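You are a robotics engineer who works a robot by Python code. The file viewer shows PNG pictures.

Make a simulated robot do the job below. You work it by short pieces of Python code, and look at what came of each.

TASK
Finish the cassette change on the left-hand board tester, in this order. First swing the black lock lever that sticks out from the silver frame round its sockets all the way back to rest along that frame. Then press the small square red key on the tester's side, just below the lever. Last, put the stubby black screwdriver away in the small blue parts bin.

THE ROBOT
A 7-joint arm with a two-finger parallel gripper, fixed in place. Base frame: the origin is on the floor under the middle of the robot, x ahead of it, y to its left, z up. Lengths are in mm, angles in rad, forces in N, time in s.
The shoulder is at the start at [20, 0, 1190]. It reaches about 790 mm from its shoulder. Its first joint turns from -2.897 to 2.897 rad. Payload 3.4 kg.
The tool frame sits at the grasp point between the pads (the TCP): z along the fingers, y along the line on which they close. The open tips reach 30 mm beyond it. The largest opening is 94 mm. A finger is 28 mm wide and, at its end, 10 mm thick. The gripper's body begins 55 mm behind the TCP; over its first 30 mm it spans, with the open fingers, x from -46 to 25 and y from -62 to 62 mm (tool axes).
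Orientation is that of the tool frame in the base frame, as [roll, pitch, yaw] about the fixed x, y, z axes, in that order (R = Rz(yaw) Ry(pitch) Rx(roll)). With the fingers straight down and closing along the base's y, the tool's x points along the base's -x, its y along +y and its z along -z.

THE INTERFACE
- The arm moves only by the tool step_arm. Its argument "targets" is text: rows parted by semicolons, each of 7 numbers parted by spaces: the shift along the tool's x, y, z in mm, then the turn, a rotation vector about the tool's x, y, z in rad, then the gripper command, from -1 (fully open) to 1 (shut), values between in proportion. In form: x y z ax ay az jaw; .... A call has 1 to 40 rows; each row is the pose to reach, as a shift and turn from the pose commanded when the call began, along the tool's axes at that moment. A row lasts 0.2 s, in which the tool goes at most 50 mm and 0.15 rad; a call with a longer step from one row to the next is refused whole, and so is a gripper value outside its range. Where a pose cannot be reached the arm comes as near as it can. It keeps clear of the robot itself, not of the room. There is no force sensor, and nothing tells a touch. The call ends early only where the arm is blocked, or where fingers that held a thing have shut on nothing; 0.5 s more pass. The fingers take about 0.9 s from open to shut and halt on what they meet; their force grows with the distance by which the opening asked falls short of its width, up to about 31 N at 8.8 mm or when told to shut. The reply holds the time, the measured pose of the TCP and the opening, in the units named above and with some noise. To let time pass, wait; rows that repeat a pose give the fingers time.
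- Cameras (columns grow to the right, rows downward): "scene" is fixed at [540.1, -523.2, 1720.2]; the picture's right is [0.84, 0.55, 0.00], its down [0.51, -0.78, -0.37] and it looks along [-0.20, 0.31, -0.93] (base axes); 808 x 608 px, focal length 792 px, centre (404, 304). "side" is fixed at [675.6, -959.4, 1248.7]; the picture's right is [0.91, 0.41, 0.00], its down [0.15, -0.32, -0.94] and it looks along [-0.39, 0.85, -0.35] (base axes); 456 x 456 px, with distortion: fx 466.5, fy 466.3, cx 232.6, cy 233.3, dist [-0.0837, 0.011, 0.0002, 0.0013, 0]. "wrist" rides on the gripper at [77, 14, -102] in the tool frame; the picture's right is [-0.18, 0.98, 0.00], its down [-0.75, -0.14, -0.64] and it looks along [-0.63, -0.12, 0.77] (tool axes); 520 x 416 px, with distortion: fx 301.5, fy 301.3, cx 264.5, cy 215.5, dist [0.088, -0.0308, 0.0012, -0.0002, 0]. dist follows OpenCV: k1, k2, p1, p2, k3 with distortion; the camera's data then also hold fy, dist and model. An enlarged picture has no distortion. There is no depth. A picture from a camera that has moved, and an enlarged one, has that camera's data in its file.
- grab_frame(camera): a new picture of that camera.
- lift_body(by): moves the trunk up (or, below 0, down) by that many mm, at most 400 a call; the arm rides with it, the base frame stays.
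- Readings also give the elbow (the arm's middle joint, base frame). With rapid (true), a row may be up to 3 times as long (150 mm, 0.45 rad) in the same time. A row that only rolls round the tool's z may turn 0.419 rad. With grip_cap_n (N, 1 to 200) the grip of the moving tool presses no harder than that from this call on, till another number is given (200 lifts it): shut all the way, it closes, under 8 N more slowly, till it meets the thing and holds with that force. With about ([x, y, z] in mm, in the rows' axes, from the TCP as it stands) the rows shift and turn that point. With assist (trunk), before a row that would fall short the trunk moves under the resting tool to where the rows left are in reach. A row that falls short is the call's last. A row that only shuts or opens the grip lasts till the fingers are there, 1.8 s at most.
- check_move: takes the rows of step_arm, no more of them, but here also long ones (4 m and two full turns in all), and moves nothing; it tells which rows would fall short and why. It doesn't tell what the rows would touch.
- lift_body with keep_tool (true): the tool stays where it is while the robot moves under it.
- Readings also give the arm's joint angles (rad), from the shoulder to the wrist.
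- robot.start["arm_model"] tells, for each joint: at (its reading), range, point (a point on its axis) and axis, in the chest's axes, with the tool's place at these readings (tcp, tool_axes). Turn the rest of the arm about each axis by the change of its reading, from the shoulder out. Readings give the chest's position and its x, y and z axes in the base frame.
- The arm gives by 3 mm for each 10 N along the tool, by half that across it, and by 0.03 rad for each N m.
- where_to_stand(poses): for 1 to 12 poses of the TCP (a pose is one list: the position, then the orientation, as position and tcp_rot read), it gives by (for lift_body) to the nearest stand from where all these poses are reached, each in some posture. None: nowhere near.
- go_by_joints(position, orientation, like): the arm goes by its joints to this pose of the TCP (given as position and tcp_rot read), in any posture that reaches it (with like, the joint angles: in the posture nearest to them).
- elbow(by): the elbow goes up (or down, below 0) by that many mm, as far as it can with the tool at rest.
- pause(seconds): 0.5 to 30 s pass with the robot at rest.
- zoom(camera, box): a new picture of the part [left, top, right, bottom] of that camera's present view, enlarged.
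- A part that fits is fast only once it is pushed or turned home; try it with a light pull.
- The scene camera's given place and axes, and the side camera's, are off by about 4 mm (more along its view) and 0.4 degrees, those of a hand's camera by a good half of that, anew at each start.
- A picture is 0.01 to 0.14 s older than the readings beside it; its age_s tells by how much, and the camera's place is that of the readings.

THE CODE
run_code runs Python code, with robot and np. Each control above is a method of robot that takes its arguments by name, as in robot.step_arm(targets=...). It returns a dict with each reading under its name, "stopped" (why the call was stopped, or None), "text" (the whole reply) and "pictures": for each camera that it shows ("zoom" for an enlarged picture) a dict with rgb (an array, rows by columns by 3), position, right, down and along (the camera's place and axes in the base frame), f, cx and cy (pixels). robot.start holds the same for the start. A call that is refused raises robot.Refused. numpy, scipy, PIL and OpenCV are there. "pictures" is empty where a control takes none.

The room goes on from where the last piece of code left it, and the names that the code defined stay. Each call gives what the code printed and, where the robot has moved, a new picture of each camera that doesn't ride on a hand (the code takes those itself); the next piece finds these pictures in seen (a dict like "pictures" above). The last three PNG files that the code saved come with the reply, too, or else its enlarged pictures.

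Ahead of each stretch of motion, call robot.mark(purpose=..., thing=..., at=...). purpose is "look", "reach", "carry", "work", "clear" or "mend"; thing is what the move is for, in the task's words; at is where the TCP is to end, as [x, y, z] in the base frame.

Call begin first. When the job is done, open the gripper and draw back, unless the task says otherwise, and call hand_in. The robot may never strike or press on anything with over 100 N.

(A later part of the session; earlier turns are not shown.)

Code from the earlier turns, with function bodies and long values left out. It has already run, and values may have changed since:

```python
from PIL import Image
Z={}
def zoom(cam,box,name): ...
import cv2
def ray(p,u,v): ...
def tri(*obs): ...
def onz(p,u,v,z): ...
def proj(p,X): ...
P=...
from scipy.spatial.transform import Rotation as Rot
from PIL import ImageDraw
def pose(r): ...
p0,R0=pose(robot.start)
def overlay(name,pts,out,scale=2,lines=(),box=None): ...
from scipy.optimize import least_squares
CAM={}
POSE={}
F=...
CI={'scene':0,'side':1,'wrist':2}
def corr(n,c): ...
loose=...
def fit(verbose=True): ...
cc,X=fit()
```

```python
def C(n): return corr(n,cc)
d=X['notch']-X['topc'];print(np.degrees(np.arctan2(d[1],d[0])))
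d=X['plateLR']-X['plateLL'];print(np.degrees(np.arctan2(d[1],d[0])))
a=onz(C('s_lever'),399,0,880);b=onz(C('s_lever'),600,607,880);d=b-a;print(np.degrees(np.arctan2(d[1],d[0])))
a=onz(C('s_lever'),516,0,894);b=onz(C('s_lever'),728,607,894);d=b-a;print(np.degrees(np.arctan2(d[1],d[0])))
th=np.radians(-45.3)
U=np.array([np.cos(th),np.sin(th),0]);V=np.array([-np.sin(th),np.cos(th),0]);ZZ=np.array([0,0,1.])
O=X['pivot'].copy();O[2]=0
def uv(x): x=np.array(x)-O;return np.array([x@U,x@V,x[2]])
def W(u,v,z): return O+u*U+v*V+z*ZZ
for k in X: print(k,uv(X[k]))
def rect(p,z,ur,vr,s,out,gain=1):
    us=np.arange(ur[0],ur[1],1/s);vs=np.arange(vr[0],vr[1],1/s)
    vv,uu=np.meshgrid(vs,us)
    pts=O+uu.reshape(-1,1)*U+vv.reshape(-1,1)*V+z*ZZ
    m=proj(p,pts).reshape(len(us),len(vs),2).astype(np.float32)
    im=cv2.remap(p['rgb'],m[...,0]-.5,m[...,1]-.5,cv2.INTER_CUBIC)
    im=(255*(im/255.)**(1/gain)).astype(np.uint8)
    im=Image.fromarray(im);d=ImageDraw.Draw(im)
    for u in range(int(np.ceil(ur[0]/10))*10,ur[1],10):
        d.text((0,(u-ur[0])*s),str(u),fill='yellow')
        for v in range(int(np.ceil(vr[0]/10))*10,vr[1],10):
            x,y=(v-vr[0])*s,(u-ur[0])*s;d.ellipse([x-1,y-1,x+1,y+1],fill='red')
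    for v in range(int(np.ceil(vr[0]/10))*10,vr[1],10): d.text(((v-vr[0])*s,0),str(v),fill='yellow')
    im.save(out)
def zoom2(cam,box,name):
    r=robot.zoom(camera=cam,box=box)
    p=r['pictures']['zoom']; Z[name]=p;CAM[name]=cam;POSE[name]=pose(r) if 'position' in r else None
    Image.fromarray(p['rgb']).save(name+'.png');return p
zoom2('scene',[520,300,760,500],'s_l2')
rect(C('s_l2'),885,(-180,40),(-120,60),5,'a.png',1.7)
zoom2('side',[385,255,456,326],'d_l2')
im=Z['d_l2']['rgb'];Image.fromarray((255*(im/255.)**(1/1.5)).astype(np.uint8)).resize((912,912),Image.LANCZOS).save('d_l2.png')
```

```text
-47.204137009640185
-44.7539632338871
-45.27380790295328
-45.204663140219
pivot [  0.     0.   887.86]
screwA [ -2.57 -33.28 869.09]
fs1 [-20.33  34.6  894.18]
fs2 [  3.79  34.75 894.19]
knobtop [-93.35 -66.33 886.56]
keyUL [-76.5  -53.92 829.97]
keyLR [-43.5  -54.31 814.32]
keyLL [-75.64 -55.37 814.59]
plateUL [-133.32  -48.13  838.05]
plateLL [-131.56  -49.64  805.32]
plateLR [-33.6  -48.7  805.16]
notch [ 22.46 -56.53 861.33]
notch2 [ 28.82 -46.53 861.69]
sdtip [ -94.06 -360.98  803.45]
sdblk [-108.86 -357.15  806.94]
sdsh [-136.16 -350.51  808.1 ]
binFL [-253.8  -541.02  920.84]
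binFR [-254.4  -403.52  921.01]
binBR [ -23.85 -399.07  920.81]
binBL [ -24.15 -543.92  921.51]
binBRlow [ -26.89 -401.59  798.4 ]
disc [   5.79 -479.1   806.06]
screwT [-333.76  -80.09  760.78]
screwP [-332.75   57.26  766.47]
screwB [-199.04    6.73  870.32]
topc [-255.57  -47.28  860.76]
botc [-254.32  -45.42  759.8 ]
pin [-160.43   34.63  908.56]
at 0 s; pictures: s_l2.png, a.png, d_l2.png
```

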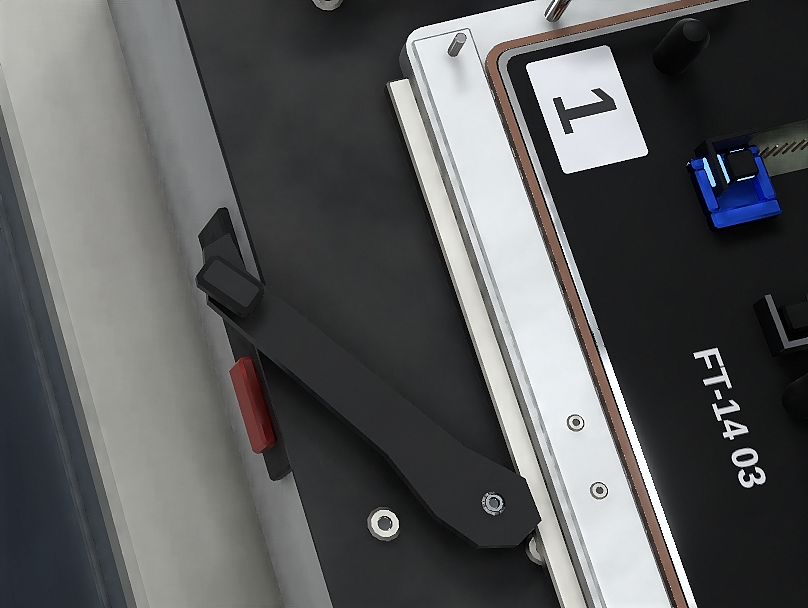

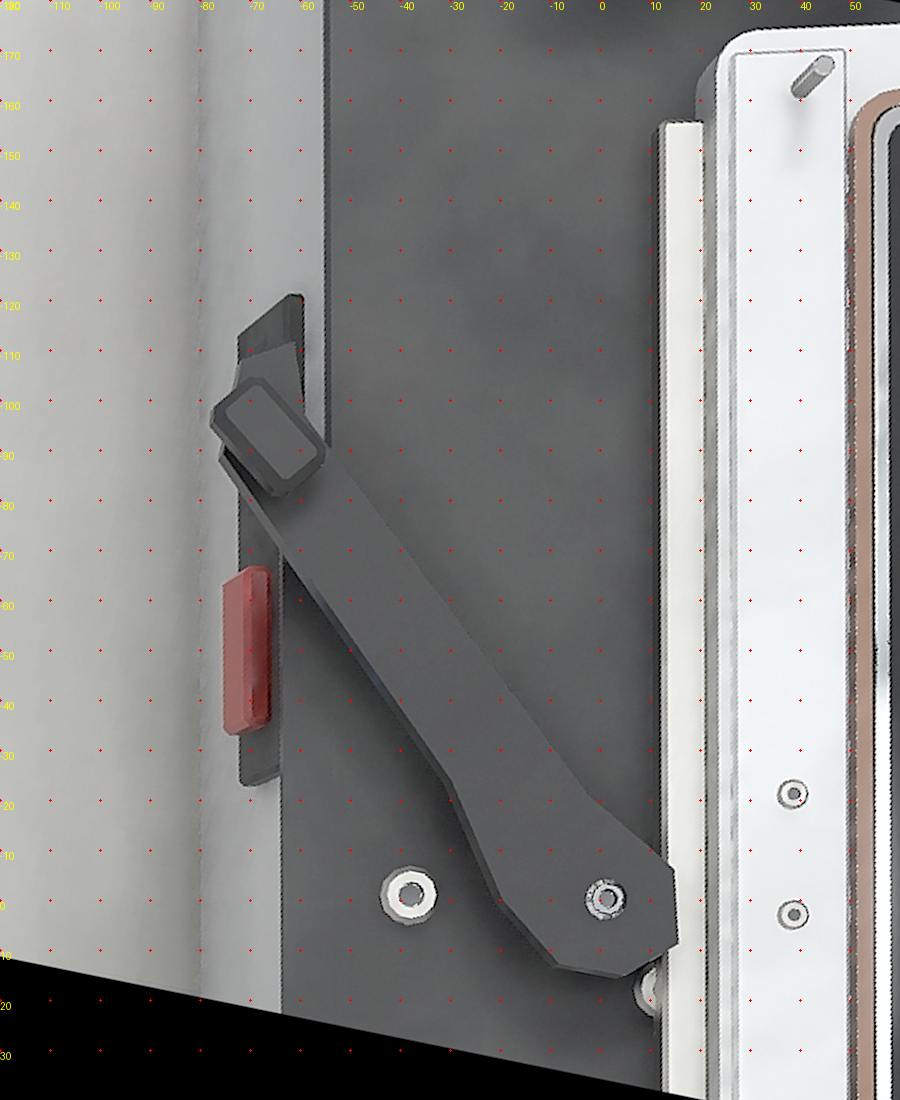

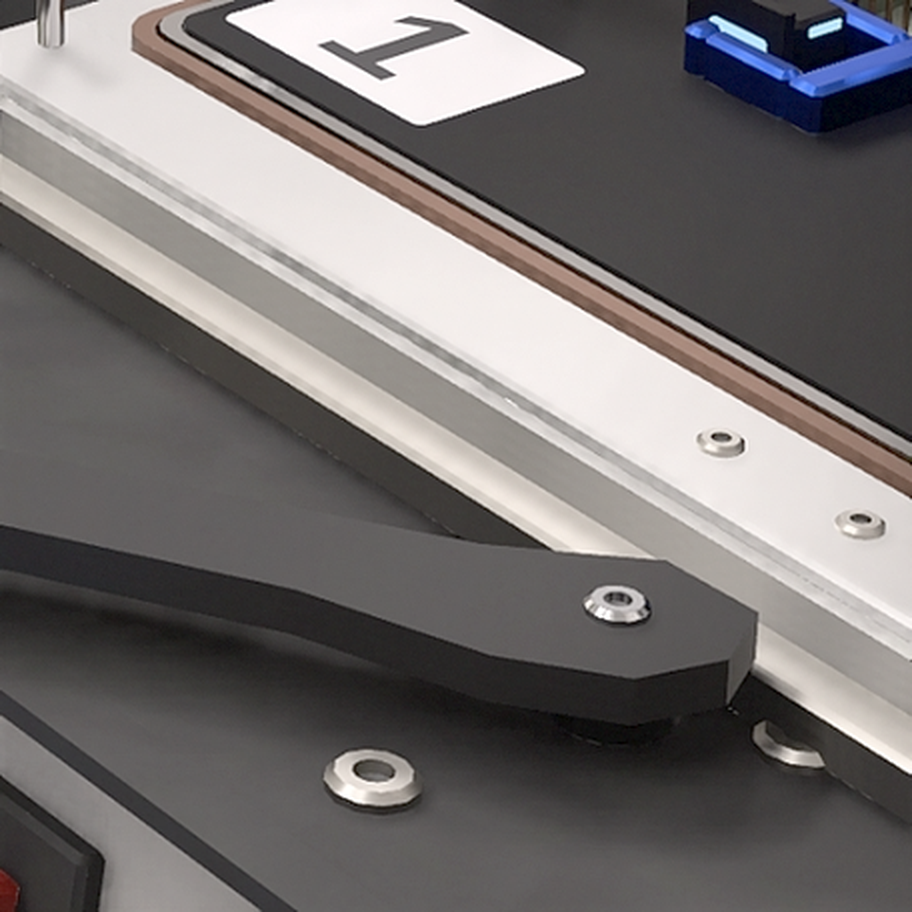

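```python
def tc(*obs):
    x,e=tri(*[(C(n),u,v) for n,u,v in obs]);return uv(x),e
print('tip low',tc(('s_key',289,232),('d_key',134,148)))
print('tip up',tc(('s_key',293,218),('d_key',134,123)))
print('bend top',tc(('s_lever',387,371),('d_l2',145,295)))
print('head c',tc(('s_lever',489,471),('d_l2',318,339.5)))
print('head c2',tc(('s_lever',556,441),('d_l2',378,305)))
print('head c3',tc(('s_lever',539,396),('d_l2',333,280)))
print('ledge',tc(('s_key',385,316),('d_key',189,168)))
print('rail end',tc(('s_l2',390,82),('d_lever',165,81)))
print('sd end',uv(onz(C('s_sd'),387,95,811)))
zoom2('scene',[608,20,808,260],'s_up')
zoom2('side',[380,30,456,240],'d_up2')
zoom2('side',[350,275,400,315],'d_knob')
im=Z['d_knob']['rgb'];Image.fromarray((255*(im/255.)**(1/1.8)).astype(np.uint8)).resize((912,912),Image.LANCZOS).save('d_knob.png')
```

```text
tip low (array([-91.34, -71.96, 868.9 ]), [0.06, 0.06])
tip up (array([-92.25, -72.33, 876.01]), [0.08, 0.08])
bend top (array([-24.12, -29.  , 882.25]), [0.76, 0.76])
head c (array([ 12.62,  -7.78, 884.87]), [0.04, 0.04])
head c2 (array([  8.37,  14.49, 888.03]), [0.08, 0.08])
head c3 (array([ -6.08,  13.8 , 887.8 ]), [0.11, 0.11])
ledge (array([-73.89, -62.39, 870.11]), [3.99, 3.99])
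rail end (array([-157.32,   15.3 ,  879.59]), [0.32, 0.32])
sd end [-187.01 -337.95  811.  ]
at 0 s; pictures: s_up.png, d_up2.png, d_knob.png
```

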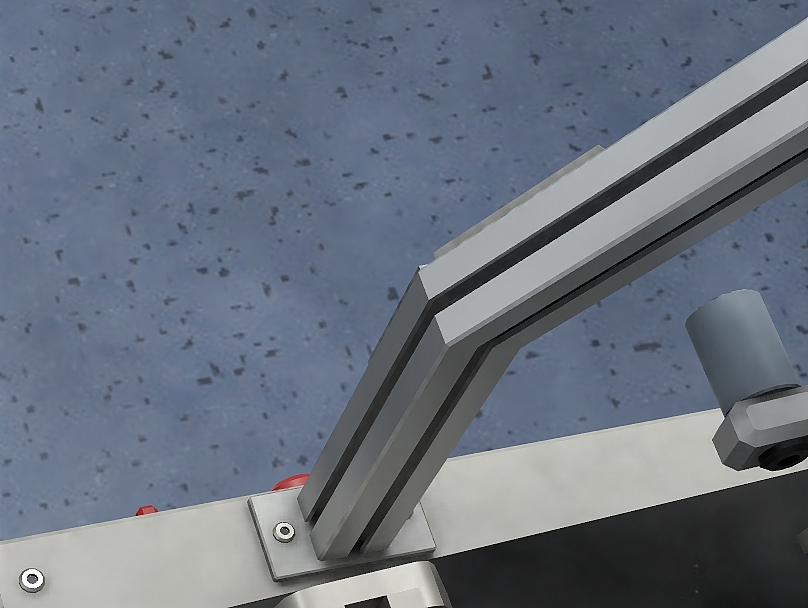

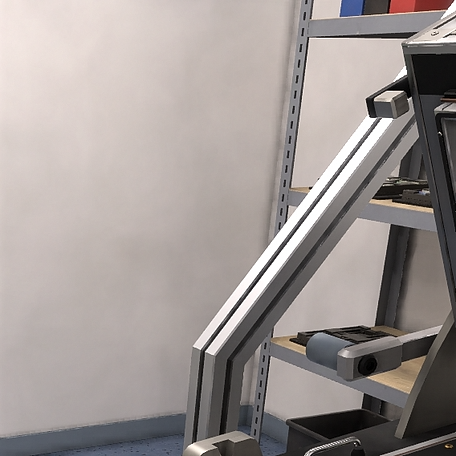

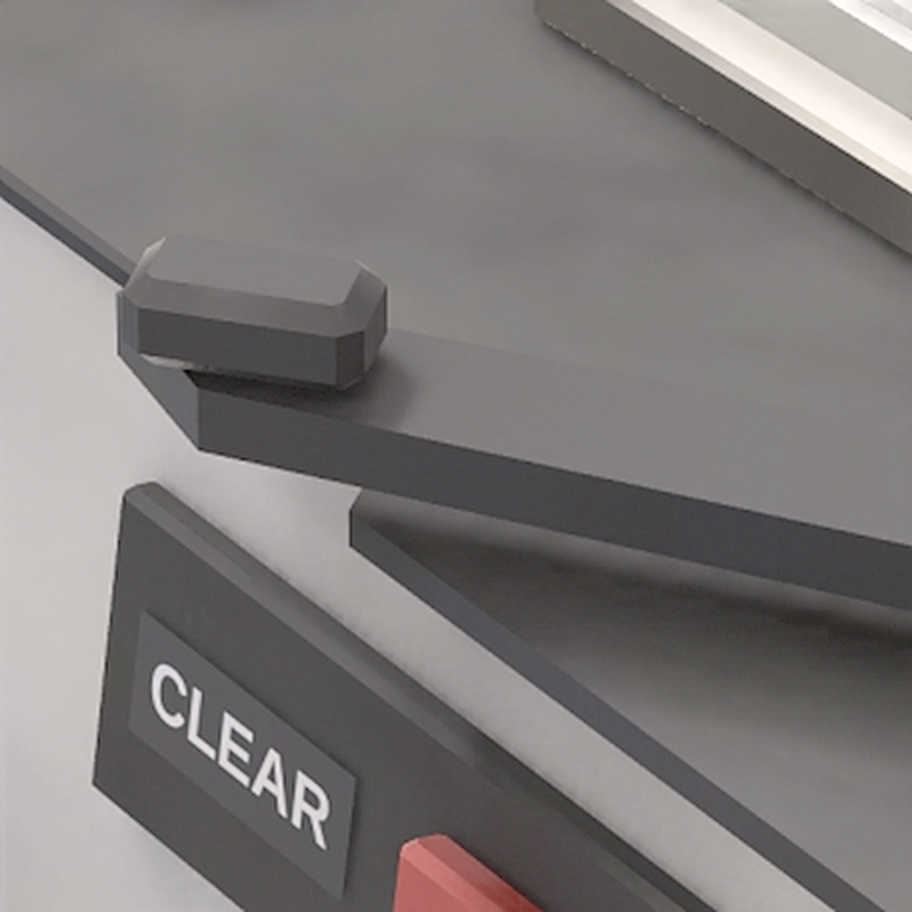

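```python
import inspect
P['tiplow']=[('s_key',289,232),('d_key',134,148)]
P['headc']=[('s_lever',489,471),('d_l2',318,339.5)]
P['headc2']=[('s_lever',556,441),('d_l2',378,305)]
P['headc3']=[('s_lever',539,396),('d_l2',333,280)]
def fit(verbose=True):
    keys=list(P)
    used=set(o[0] for k in keys for o in P[k])|set(f[0] for f in F)
    def res(x):
        c=x[:18];w,dy,dz=x[18:21];X=dict(zip(keys,x[21:].reshape(-1,3)));r=[]
        cs={n:corr(n,c) for n in used}
        for k in keys:
            for n,u,v in P[k]:
                p=cs[n];dist=(X[k]-p['position'])@p['along']
                s=(0.3 if CAM[n]!='wrist' else 0.7)*loose.get(k,1)
                r+=list((proj(p,X[k])[0]-[u,v])*dist/p['f']/s)
        for n,u,v,sx,y in F:
            pp,RR=POSE[n];Xf=pp+RR@np.array([sx*w,y+np.sign(y)*dy,30+dz]);p=cs[n];dist=(Xf-p['position'])@p['along']
            r+=list((proj(p,Xf)[0]-[u,v])*dist/p['f']/0.7)
        for i,(sp,sr) in enumerate([(3,.005),(3,.005),(1.7,.003)]):
            r+=list(c[6*i:6*i+3]/np.array([sp,sp,sp*1.7]))+list(c[6*i+3:6*i+6]/sr)
        r+=[(w-13.5)/1.,dy/.7,dz/.7]
        zb=np.array([X[k][2] for k in('binFL','binFR','binBR','binBL')]);r+=list((zb-zb.mean())/1.)
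        r.append((X['topc'][2]-X['notch2'][2])/.8)
        return np.array(r)
    x0=np.concatenate([np.zeros(18),[13,0,0]]+[tri(*P[k])[0] for k in keys])
    s=least_squares(res,x0,x_scale='jac')
    Cv=np.linalg.inv(s.jac.T@s.jac);sd=np.sqrt(np.diag(Cv))
    X=dict(zip(keys,s.x[21:].reshape(-1,3)))
    if verbose:
        print('cost',2*s.cost,len(s.fun)-len(s.x))
        for i in range(3):print(s.x[6*i:6*i+3],np.degrees(s.x[6*i+3:6*i+6]))
        print(s.x[18:21])
    return s.x[:18],X,dict(zip(keys,sd[21:].reshape(-1,3)))
cc,X,SD=fit()
O=X['pivot'].copy();O[2]=0
for k in X:print(k,X[k],uv(X[k]),SD[k])
print('ledge',tc(('s_key',385,316),('d_key',189,168)))
print('post',tc(('s_up',447,345),('d_up2',215,357)))
print('roller',tc(('s_up',783,455),('d_up2',368,366)))
print('block',tc(('s_corner',524,235),('d_corner',308,95)))
```

```text
cost 31.515660341106365 65
[ 1.99 -2.14  4.75] [ 0.12  0.64 -0.1 ]
[2.21 0.88 2.65] [ 0.01 -0.05  0.08]
[-0.01 -3.47 -1.55] [ 0.1  -0.16 -0.06]
[13.75  0.74 -0.41]
pivot [ 699.58 -239.24  887.11] [  0.     0.   887.11] [2.51 1.45 1.89]
screwA [ 674.22 -259.9   866.84] [ -3.16 -32.56 866.84] [2.41 1.39 1.89]
fs1 [ 709.85 -200.53  893.61] [-20.3   34.53 893.61] [2.57 1.53 1.92]
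fs2 [ 726.93 -217.48  893.42] [  3.77  34.75 893.42] [2.63 1.53 1.93]
knobtop [ 586.83 -219.86  886.44] [-93.09 -66.51 886.44] [2.06 1.3  1.76]
keyUL [ 607.37 -223.09  830.02] [-76.35 -54.18 830.02] [2.26 1.79 2.36]
keyLR [ 630.26 -246.71  814.2 ] [-43.45 -54.52 814.2 ] [2.35 1.77 2.41]
keyLL [ 606.91 -224.73  814.71] [-75.51 -55.66 814.71] [2.27 1.79 2.41]
plateUL [ 571.56 -178.86  838.53] [-132.97  -48.53  838.53] [2.09 1.59 2.09]
plateLL [ 571.67 -181.19  805.97] [-131.24  -50.09  805.97] [2.12 1.62 2.2 ]
plateLR [ 641.18 -249.78  805.03] [-33.6  -48.93 805.03] [2.36 1.55 2.21]
notch [ 675.2  -294.93  860.45] [ 22.43 -56.5  860.45] [2.43 1.5  2.04]
notch2 [ 686.69 -293.06  861.9 ] [ 29.18 -47.02 861.9 ] [2.49 1.46 1.91]
sdtip [ 377.23 -426.54  803.39] [ -93.62 -360.87  803.39] [1.54 1.34 2.22]
sdblk [ 369.55 -413.35  806.97] [-108.39 -357.05  806.97] [1.52 1.33 2.21]
sdsh [ 355.1  -389.35  808.32] [-135.62 -350.44  808.32] [1.49 1.33 2.2 ]
binFL [ 137.3  -439.92  920.8 ] [-252.87 -540.83  920.8 ] [1.05 0.97 1.48]
binFR [ 234.45 -342.8   921.09] [-253.57 -403.46  921.09] [1.06 1.02 1.48]
binBR [ 399.8  -503.48  920.26] [ -23.05 -398.95  920.26] [1.44 1.23 1.5 ]
binBL [ 296.78 -605.08  920.76] [ -23.3  -543.64  920.76] [1.34 1.39 1.54]
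binBRlow [ 395.61 -502.72  797.91] [ -26.53 -401.39  797.91] [1.92 1.8  2.94]
disc [ 363.62 -580.44  805.28] [   6.21 -478.8   805.28] [1.38 1.34 1.77]
screwT [408.17 -59.98 763.34] [-332.4   -81.04  763.34] [1.6  1.75 2.18]
screwP [506.08  35.59 769.09] [-331.46   55.78  769.09] [2.04 2.32 2.72]
screwB [564.44 -95.21 872.87] [-197.44    5.25  872.87] [2.06 1.62 1.9 ]
topc [486.31 -91.79 861.87] [-254.82  -47.88  861.87] [1.77 1.57 1.85]
botc [488.43 -91.68 761.8 ] [-253.41  -46.29  761.8 ] [1.87 1.7  2.23]
pin [ 611.33 -101.58  909.09] [-159.93   34.1   909.09] [2.21 1.63 1.85]
tiplow [ 584.23 -225.24  868.81] [-91.1  -72.14 868.81] [2.06 1.3  1.8 ]
headc [ 702.94 -253.66  884.  ] [ 12.61  -7.75 884.  ] [2.52 1.44 1.89]
headc2 [ 715.77 -234.97  887.19] [  8.35  14.51 887.19] [2.58 1.48 1.92]
headc3 [ 705.1  -225.24  887.1 ] [ -6.08  13.77 887.1 ] [2.54 1.48 1.91]
ledge (array([-73.71, -62.55, 869.92]), [4.0, 4.0])
post (array([-311.76,   70.41,  976.66]), [0.13, 0.13])
roller (array([-232.98,  193.2 ,  976.07]), [0.3, 0.3])
block (array([-222.87,   12.12,  922.19]), [0.23, 0.23])
at 0 s; pictures: none, as the robot has not moved
```

```python
from scipy.interpolate import CubicSpline, PchipInterpolator
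from scipy.spatial.transform import Slerp, RotationSpline
sl=np.radians(8);Vp=V*np.cos(sl)+ZZ*np.sin(sl);N=-V*np.sin(sl)+ZZ*np.cos(sl)
PV=X['pivot']-N*18.6
def pl(x): d=np.array(x)-PV;return np.array([d@U,d@Vp,d@N])
for k in('pivot','knobtop','tiplow','notch','notch2','topc','screwA','screwB','headc','headc2','fs1'):print(k,pl(X[k]))
k=pl(X['knobtop']);phi0=np.degrees(np.arctan2(-k[1],-k[0]));print(phi0,np.hypot(k[0],k[1]))
def Rx(a):return Rot.from_euler('x',a,degrees=True).as_matrix()
def Ry(a):return Rot.from_euler('y',a,degrees=True).as_matrix()
def Rz(a):return Rot.from_euler('z',a,degrees=True).as_matrix()
BETA=25
def lever_pose(phi,gap=0,up=0,r=110):
    f=np.radians(phi);e=-U*np.cos(f)-Vp*np.sin(f);m=-U*np.sin(f)+Vp*np.cos(f)
    R=np.stack([e,m,-N],1)@Ry(-BETA)
    Q=PV+r*e-(17+gap)*m+(5+14*np.sin(np.radians(BETA))+up)*N
    return Q-30*R[:,2],R
KEY=W(-59.8,-55.2,822.3)
def key_pose(gap,tilt=33):
    R=np.stack([-U,V,-ZZ],1)@Ry(-28)@Rx(-tilt)
    return KEY-gap*V-R@np.array([0,10,30]),R
cmd=[p0.copy(),np.diag([-1.,1,-1]),-1.]
def rows(poses,base=None):
    bp,bR=(base or cmd)[:2];out=[]
    for p,R,j in poses:
        d=bR.T@(p-bp);w=Rot.from_matrix(bR.T@R).as_rotvec()
        out.append(' '.join('%.2f'%x for x in d)+' '+' '.join('%.4f'%x for x in w)+' %.3f'%j)
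    return '; '.join(out)
def eul(R):return list(Rot.from_matrix(R).as_euler('xyz'))
seq=[lever_pose(phi0,30,70),lever_pose(phi0,14),lever_pose(18),lever_pose(0),lever_pose(-7),lever_pose(0,70),key_pose(20),key_pose(-5)]
for p,R in seq:print(p,uv(p),R[:,2],np.linalg.norm(p-205*R[:,2]-[20,0,1190]))
print(robot.check_move(targets=rows([(p,R,1) for p,R in seq]))['text'])
print(robot.where_to_stand(poses=[list(p)+eul(R) for p,R in seq])['text'])
```

```text
pivot [ 0.   0.  18.6]
knobtop [-93.09 -65.95  27.2 ]
tiplow [-91.1  -73.99  10.52]
notch [ 22.43 -59.66   0.07]
notch2 [ 29.18 -50.07   0.18]
topc [-254.82  -50.92    0.27]
screwA [ -3.16 -35.07   3.07]
screwB [-197.44    3.22    3.77]
headc [12.61 -8.11 16.61]
headc2 [ 8.35 14.38 16.67]
fs1 [-20.3   35.09  20.24]
35.316812819912336 114.08972548143085
[ 562.52 -272.28  960.53] [ -72.93 -120.66  960.53] [ 0.5   0.01 -0.86] 520.8604091535169
[ 572.13 -249.76  893.03] [-82.18 -97.99 893.03] [ 0.5   0.01 -0.86] 528.7538247185001
[ 581.22 -199.62  898.9 ] [-111.42  -56.27  898.9 ] [ 0.46 -0.11 -0.88] 511.002000061764
[ 599.4  -165.8   904.06] [-122.68  -19.55  904.06] [ 0.39 -0.21 -0.9 ] 524.8396308287125
[ 609.2  -154.47  906.15] [-123.84   -4.62  906.15] [ 0.35 -0.25 -0.9 ] 537.2277726305417
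[ 550.13 -214.55  894.31] [-122.68  -88.87  894.31] [ 0.39 -0.21 -0.9 ] 494.9748284619148
[ 579.98 -260.45  839.71] [-69.06 -99.93 839.71] [ 0.66  0.1  -0.74] 546.2148971302769
[ 597.75 -242.86  839.71] [-69.06 -74.93 839.71] [ 0.66  0.1  -0.74] 551.484464316501
every row is in reach
by: -100.0
at 0 s; pictures: scene, side
```

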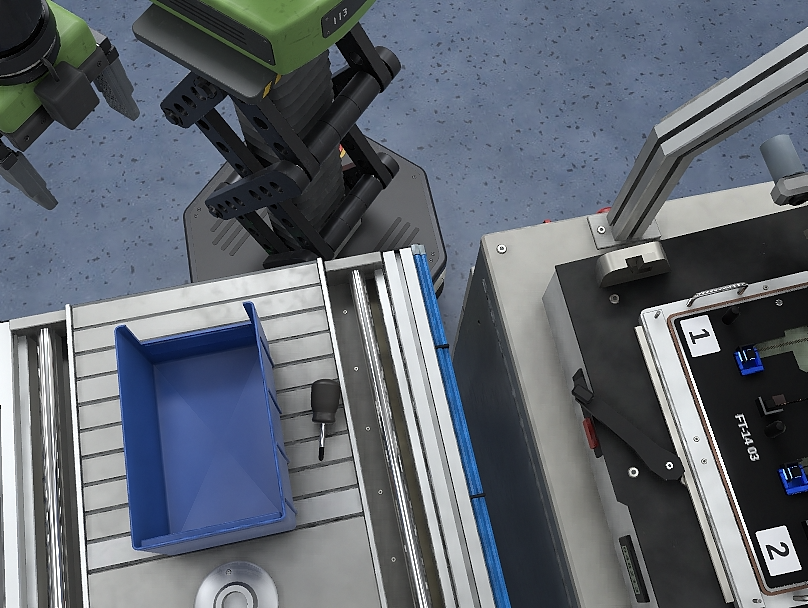

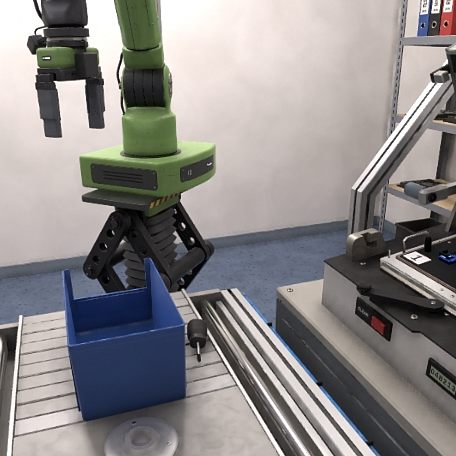

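```python
def tt(*obs):
    x,e=tri(*[(C(n),u,v) for n,u,v in obs]);return R0.T@(x-p0),e
print('housing corner',tt(('s_grip',89,349),('d_grip',172,125)))
print('box corner',tt(('s_grip',274,266),('d_grip',295,108)))
print('carrier',tt(('s_grip',28,419),('d_grip',143,162)))
print('step',tt(('s_grip',124,523),('d_grip',150,294)))
zoom2('side',[0,0,150,150],'d_g2')
def box(x0,x1,y0,y1,z):return [p0+R0@np.array(q+(z,)) for q in[(x0,y0),(x1,y0),(x1,y1),(x0,y1),(x0,y0)]]
overlay(C('d_g2'),[],'a.png',2,[box(-22,22,-60,60,-62),box(-28,28,-60,60,-110),box(-40,40,-40,40,-160)])
zoom2('scene',[220,330,440,495],'s_sd2')
rect(C('s_sd2'),811,(-240,-60),(-440,-240),5,'b.png',1.5)
print('rail',tc(('scene0',320,259),('d_bin',333,114)))
print('slat end',tc(('s_sd',524,492),('d_sd',370,398)),tc(('s_sd',497,355),('d_sd',329,326)))
print('bin in FL',tc(('s_bin',249,170),('d_bin',80,220)),'FR',tc(('s_bin',459,129),('d_bin',262,184)))
print('front lip',tc(('s_bin',224,126),('d_bin',77,141)))
```

```text
housing corner (array([-19.92, -48.5 , -54.05]), [2.83, 2.83])
box corner (array([-42.98, -15.52, -59.72]), [0.82, 0.82])
carrier (array([-15.25, -62.72, -43.52]), [0.12, 0.12])
step (array([-11.9 , -62.24,   1.13]), [1.76, 1.76])
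rail (array([-347.07, -321.33,  801.12]), [0.95, 0.95])
slat end (array([ -91.97, -323.67,  796.01]), [0.49, 0.49]) (array([-124.1 , -324.38,  798.02]), [0.74, 0.74])
bin in FL (array([-249.07, -539.68,  800.61]), [0.4, 0.4]) FR (array([-246.48, -409.03,  806.03]), [4.3, 4.3])
front lip (array([-254.52, -534.87,  863.1 ]), [0.21, 0.21])
at 0 s; pictures: a.png, s_sd2.png, b.png
```

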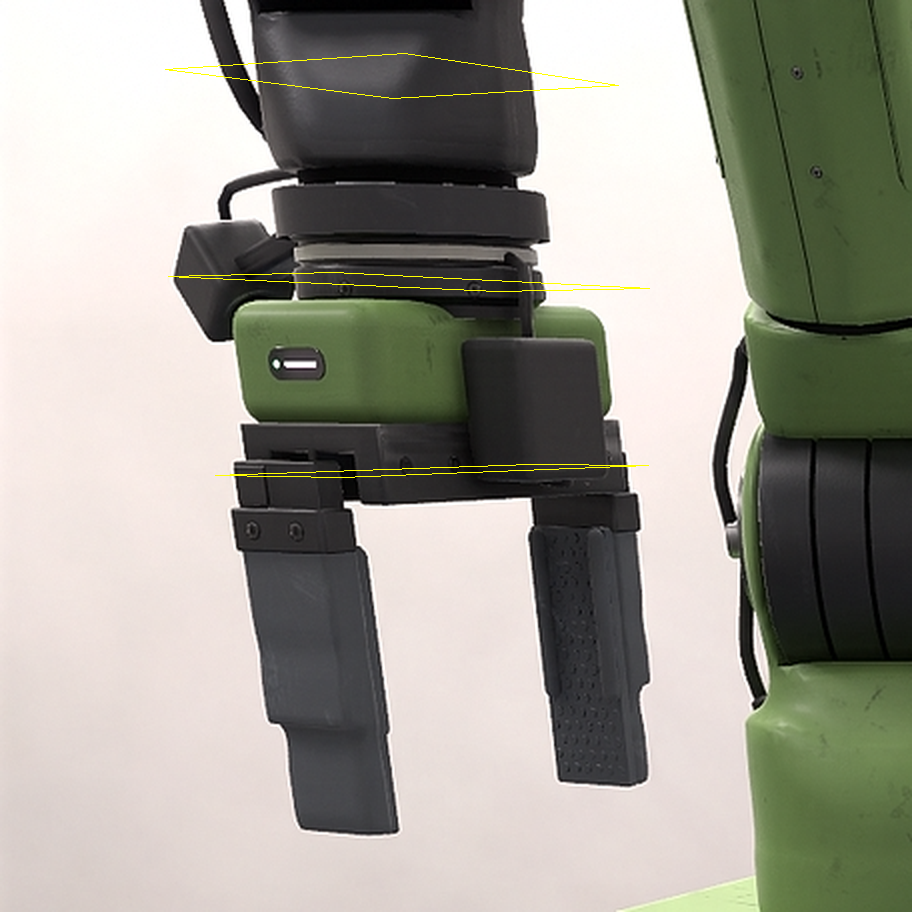

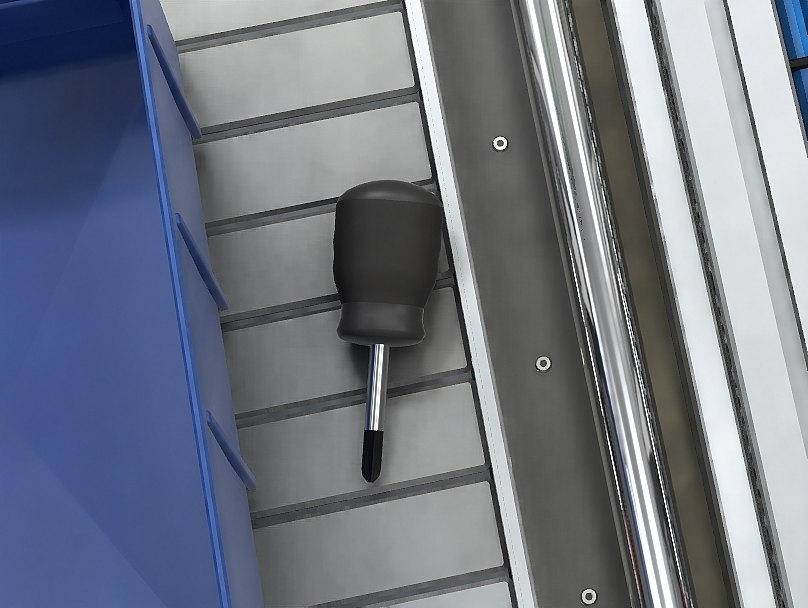

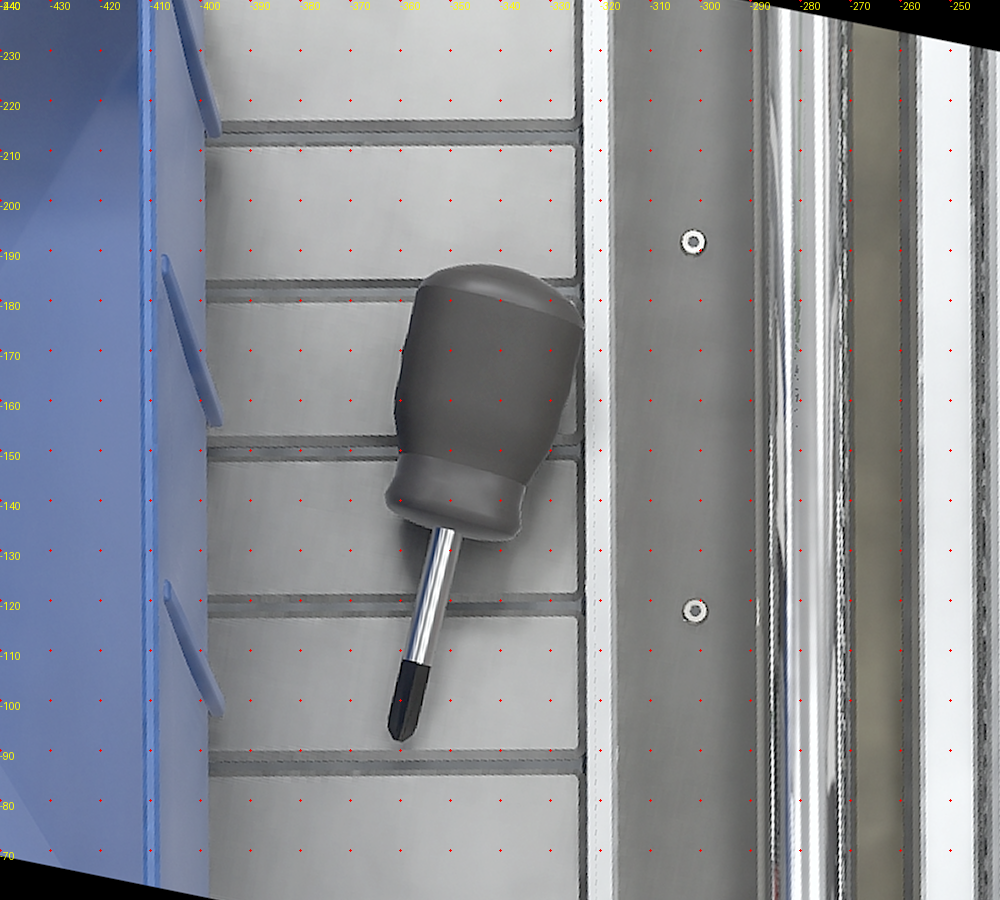

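```python
RD=np.stack([-U,V,-ZZ],1)
def sd_pose(up=0):
    R=RD@Rz(13.5)@Rx(6);Q=W(-166,-343.5,813)
    return Q-24*R[:,2]-up*R[:,2],R
def bin_pose(z):
    return W(-150,-472,z),RD@Ry(-5)
print(uv(O+sd_pose()[1][:,0]),uv(O+sd_pose()[1][:,2]))
seq2=seq+[key_pose(40),sd_pose(100),sd_pose(),sd_pose(160),bin_pose(990),bin_pose(843)]
for p,R in seq2[-5:]:print(p,np.linalg.norm(p-205*R[:,2]-[20,0,1190]))
print(robot.check_move(targets=rows([(p,R,1) for p,R in seq2]))['text'])
print(robot.where_to_stand(poses=[list(p)+eul(R) for p,R in seq2[-12:]])['text'])
def path(wps,vmax=38,wmax=.11,nmin=3,start=None):
    st=start or cmd
    ps=np.array([st[0]]+[w[0] for w in wps]);Rs=[st[1]]+[w[1] for w in wps];js=np.array([st[2]]+[w[2] for w in wps])
    rv=np.array([Rot.from_matrix(Rs[0].T@R).as_rotvec() for R in Rs])
    L=np.maximum(np.linalg.norm(np.diff(ps,axis=0),axis=1)/vmax,np.linalg.norm(np.diff(rv,axis=0),axis=1)/wmax)
    s=np.concatenate([[0],np.cumsum(np.maximum(L,1e-3))])
    B=np.stack([U,V,ZZ],1)
    fp=PchipInterpolator(s,ps@B);fr=PchipInterpolator(s,rv)
    n=max(nmin,int(np.ceil(s[-1]))+3)
    t=(np.arange(n)+.5);w=np.minimum(1,np.minimum(t/2.5,(n-t)/3.5));q=np.cumsum(w)/w.sum()*s[-1]
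    return [(B@fp(x),Rs[0]@Rot.from_rotvec(fr(x)).as_matrix(),float(np.interp(x,s,js))) for x in q]
def go(poses,**kw):
    global last
    r=robot.step_arm(targets=rows(poses),**kw);last=r
    cmd[:]=[np.array(poses[-1][0]),poses[-1][1],poses[-1][2]]
    p,R=pose(r);print(r['text']);print('stopped',r['stopped'],'err uvz',uv(p)-uv(cmd[0]),'rot',np.degrees(Rot.from_matrix(cmd[1].T@R).as_rotvec()))
    return r
pa,Ra=lever_pose(phi0,32,55);pb,Rb=lever_pose(phi0,16)
path1=path([(pa,Ra,1),(pb,Rb,1)])
for p,R,j in path1:print(p,uv(p),round(j,2))
print(robot.check_move(targets=rows(path1))['text'])
```

```text
[-0.97  0.23  0.  ] [-0.02 -0.1  -0.99]
[ 349.75 -356.15  936.32] 492.6460194683674
[ 340.81 -361.57  836.87] 510.0181458733342
[ 355.11 -352.9   995.99] 491.7815117761129
[ 258.58 -464.63  990.  ] 505.3089612895668
[ 258.58 -464.63  843.  ] 525.0766533617272
every row is in reach
by: -100.0
[ 129.26 -357.36 1164.33] [-317.2  -488.47 1164.33] -0.97
[ 162.65 -357.27 1163.28] [-293.78 -464.67 1163.28] -0.88
[ 215.03 -356.21 1158.86] [-257.69 -426.7  1158.86] -0.73
[ 263.42 -354.05 1151.34] [-225.19 -390.78 1151.34] -0.59
[ 307.94 -350.84 1140.98] [-196.16 -356.87 1140.98] -0.44
[ 348.71 -346.6  1128.04] [-170.49 -324.92 1128.04] -0.29
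[ 385.85 -341.4  1112.79] [-148.07 -294.85 1112.79] -0.14
[ 419.48 -335.26 1095.5 ] [-128.78 -266.63 1095.5 ] 0.0
[ 449.72 -328.23 1076.42] [-112.5  -240.2  1076.42] 0.15
[ 476.68 -320.36 1055.82] [ -99.13 -215.5  1055.82] 0.3
[ 500.49 -311.69 1033.97] [ -88.55 -192.47 1033.97] 0.45
[ 521.26 -302.25 1011.13] [ -80.65 -171.07 1011.13] 0.59
[ 539.12 -292.09  987.56] [ -75.3  -151.23  987.56] 0.74
[ 554.18 -281.26  963.52] [ -72.41 -132.91  963.52] 0.89
[ 566.25 -269.69  938.59] [ -72.15 -116.19  938.59] 1.0
[ 570.27 -259.98  914.08] [ -76.22 -106.49  914.08] 1.0
[ 571.45 -253.78  898.02] [ -79.8  -101.31  898.02] 1.0
[ 571.79 -251.72  892.8 ] [-81.02 -99.61 892.8 ] 1.0
every row is in reach
at 0 s; pictures: scene, side
```

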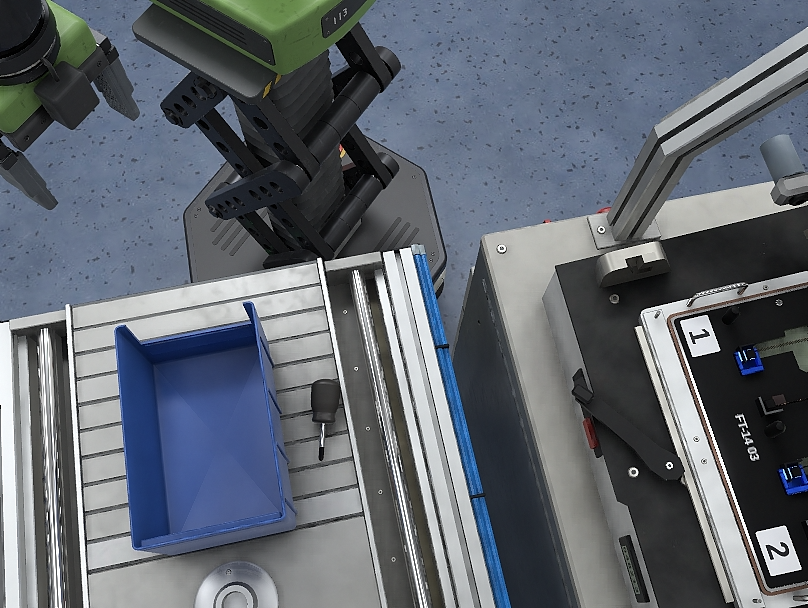

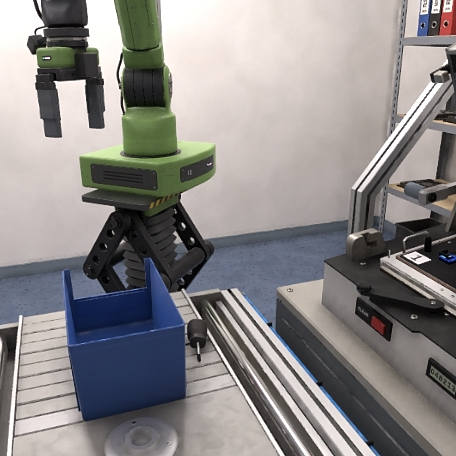

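```python
pa,Ra=lever_pose(phi0,30,50,r=126)
path1=path([(pa,Ra,1),(pb,Rb,1)])
path1=[(p,R,min(1,-1+2*(i+1)/9)) for i,(p,R,j) in enumerate(path1)]
robot.mark(purpose='reach',thing='black lock lever',at=[float(x) for x in pb])
r=go(path1)
def grab(cam,name):
    r=robot.grab_frame(camera=cam);p=r['pictures'][cam];Z[name]=p;CAM[name]=cam;POSE[name]=pose(r) if 'position' in r else pose(last)
    Image.fromarray(p['rgb']).resize((p['rgb'].shape[1]*2,p['rgb'].shape[0]*2),Image.LANCZOS).save(name+'.png');return p
grab('wrist','w1')
zoom2('side',[320,240,420,340],'d_1')
zoom2('scene',[520,340,700,500],'s_1')
print(POSE['s_1'])
```

```text
time_s: 4.8
position: [571.8, -251.8, 895.1]
tcp_rot: [3.014, 0.515, 2.913]
opening: 0.0
joint angles: [0.628, 1.309, 0.19, 1.129, -0.131, 0.272, -0.361]
elbow: [280.4, -181.1, 1239.0]
joints allow a turn about the tool's z of: [5.061, -4.538]
trunk travel left (down, up): [-310.0, 76.0]
chest position: [1.3, -0.3, 1189.5]
chest axes: [[1.0, 0.0, -0.0018], [0.0, 1.0, 0.0004], [0.0018, -0.0004, 1.0]]
stopped None err uvz [ 0.07 -0.05  2.3 ] rot [ 0.02 -0.04 -0.28]
None
at 5 s; pictures: scene, side, w1.png, d_1.png, s_1.png
```

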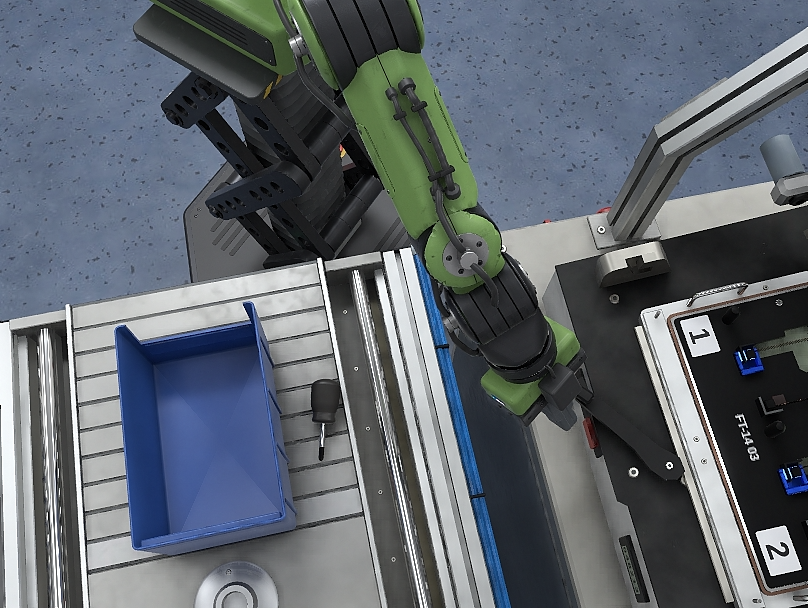

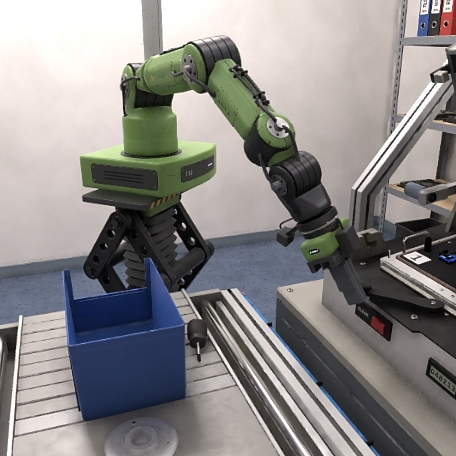

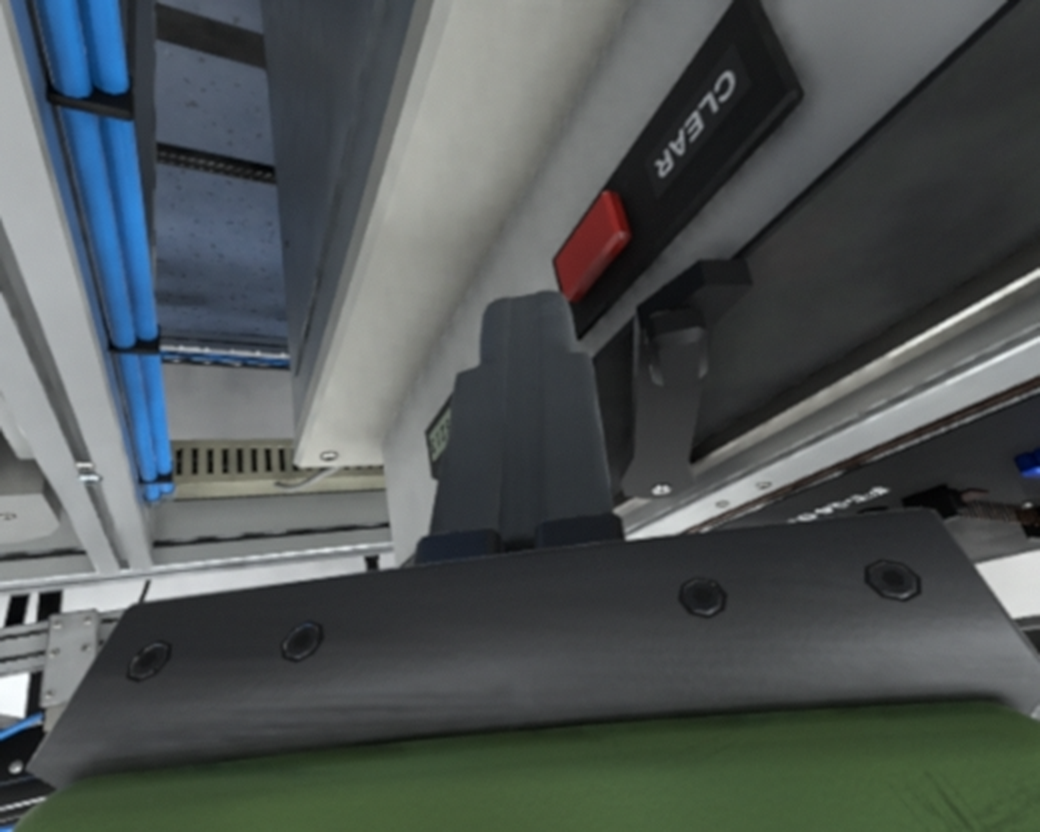

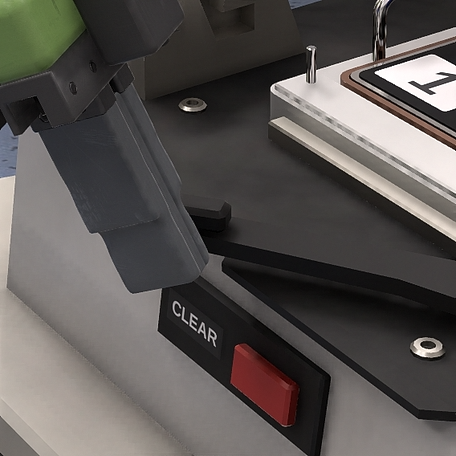

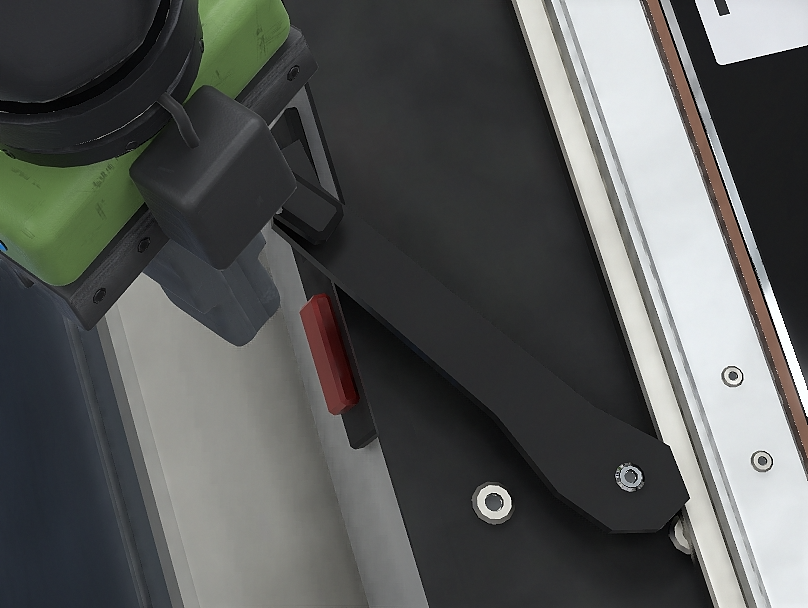

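```python
p1,R1=POSE['w1'];print(p1,pose(last)[0],Z['w1']['position'], p1+R1@(R0.T@(Z['wrist0']['position']-p0)))
zoom2('wrist',[230,70,410,260],'w_1')
for n in('d_1','s_1','w_1'):POSE[n]=(p1,R1)
def tipbox(p,R,w=13.75,t=10):
    return [[p+R@np.array(q) for q in[(-w,-t,30),(w,-t,30),(w,t,30),(-w,t,30),(-w,-t,30)]],[p+R@np.array(q) for q in[(-w,0,0),(-w,0,30),(w,0,30),(w,0,0)]]]
pts=[X[k] for k in('pivot','knobtop','tiplow','keyUL','keyLL','keyLR','plateUL','plateLL','plateLR','fs1','fs2')]+[KEY]
overlay(C('d_1'),pts,'a.png',2,tipbox(p1,R1));overlay(C('s_1'),pts,'b.png',3,tipbox(p1,R1),box=[100,150,420,470]);overlay(C('w_1'),pts,'c.png',2,tipbox(p1,R1))
for f in'abc':
    im=np.array(Image.open(f+'.png'));Image.fromarray((255*(im/255.)**(1/1.5)).astype(np.uint8)).save(f+'.png')
```

```text
[ 571.8 -251.8  895.1] [ 571.8 -251.8  895.1] [ 456.2 -225.6  946.4] [ 458.23 -225.31  947.3 ]
at 5 s; pictures: a.png, b.png, c.png
```

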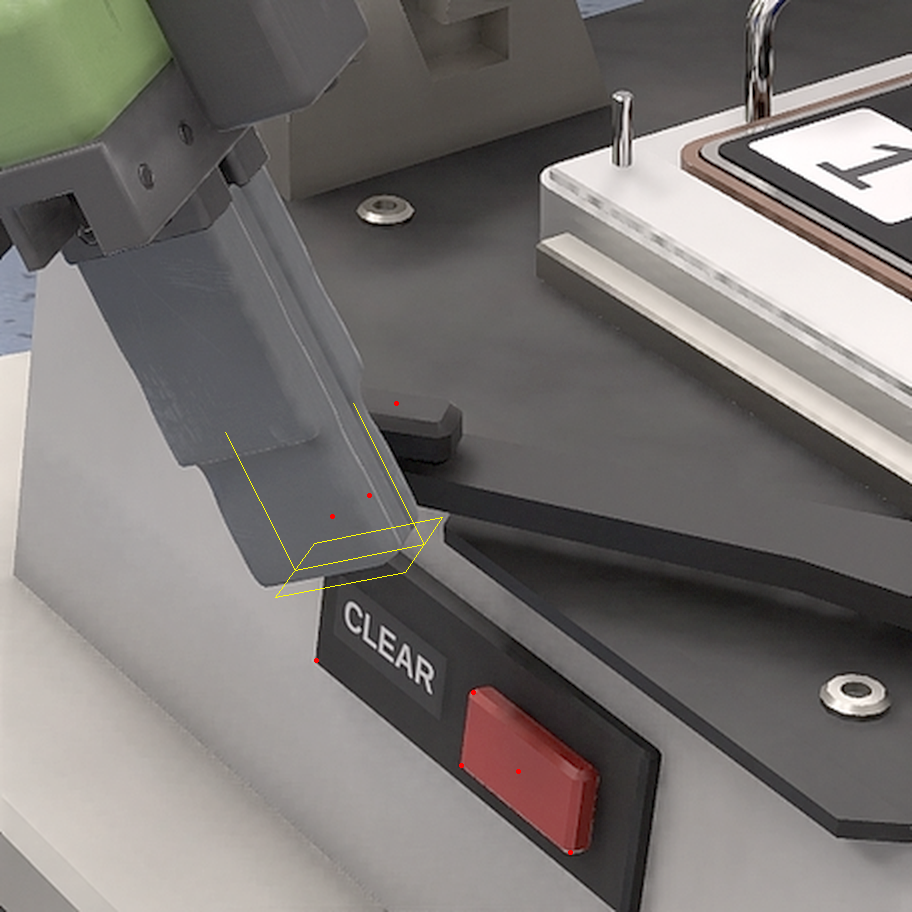

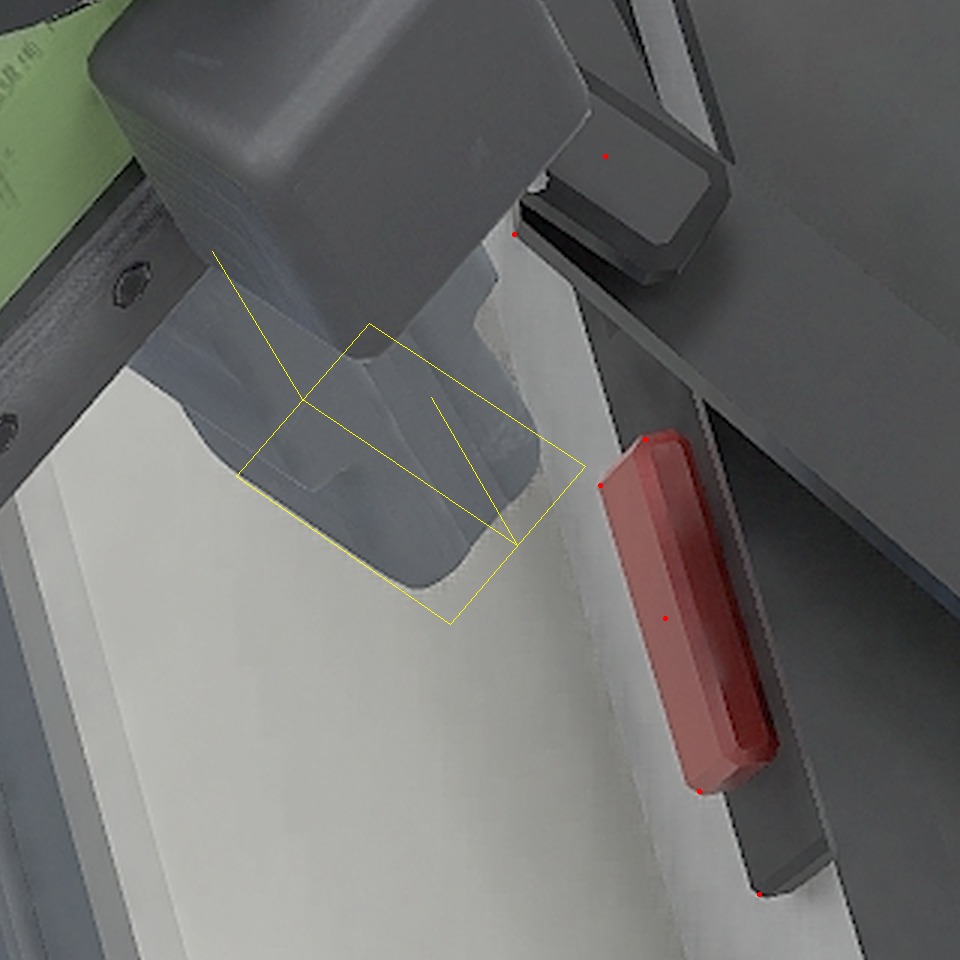

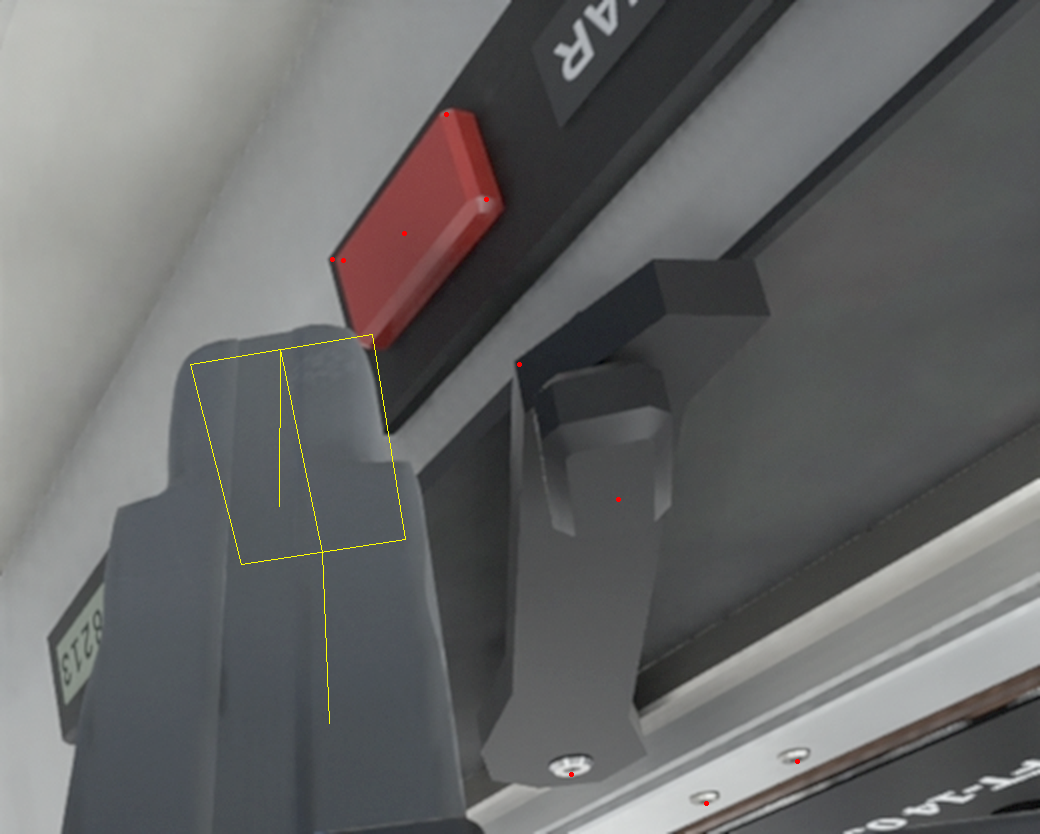

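```python
def ease(n):
    t=(np.arange(n)+.5);w=np.minimum(1,np.minimum(t/1.5,(n-t)/4));return np.cumsum(w)/w.sum()
Ltot=16+np.radians(phi0)*110
pp=[]
for s in ease(13)*Ltot:
    pp.append(lever_pose(phi0,16-s)+(1,) if s<16 else lever_pose(phi0-np.degrees((s-16)/110))+(1,))
robot.mark(purpose='work',thing='black lock lever',at=[float(x) for x in pp[-1][0]])
r=go(pp)
def bright(name,g=1.5,s=1):
    im=Z[name]['rgb'];im=Image.fromarray((255*(im/255.)**(1/g)).astype(np.uint8));im.resize((im.width*s,im.height*s),Image.LANCZOS).save(name+'.png')
zoom2('wrist',[210,70,430,260],'w_2');bright('w_2',1.5,2)
zoom2('side',[350,225,450,325],'d_2');bright('d_2',1.5,2)
zoom2('scene',[570,340,750,500],'s_2');bright('s_2')
```

```text
time_s: 7.6
position: [600.1, -163.0, 905.9]
tcp_rot: [2.987, 0.43, 2.287]
opening: 0.0
joint angles: [0.353, 1.276, 0.349, 1.134, 0.421, 0.243, 0.29]
elbow: [321.8, -100.4, 1254.7]
joints allow a turn about the tool's z of: [4.189, -5.236]
trunk travel left (down, up): [-310.0, 76.0]
chest position: [2.3, -0.9, 1189.3]
chest axes: [[1.0, 0.0, -0.0021], [0.0, 1.0, -0.0003], [0.0021, 0.0003, 1.0]]
stopped None err uvz [-1.49  2.47  1.84] rot [-0.06  0.11 -0.03]
at 8 s; pictures: scene, side, w_2.png, d_2.png, s_2.png
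```

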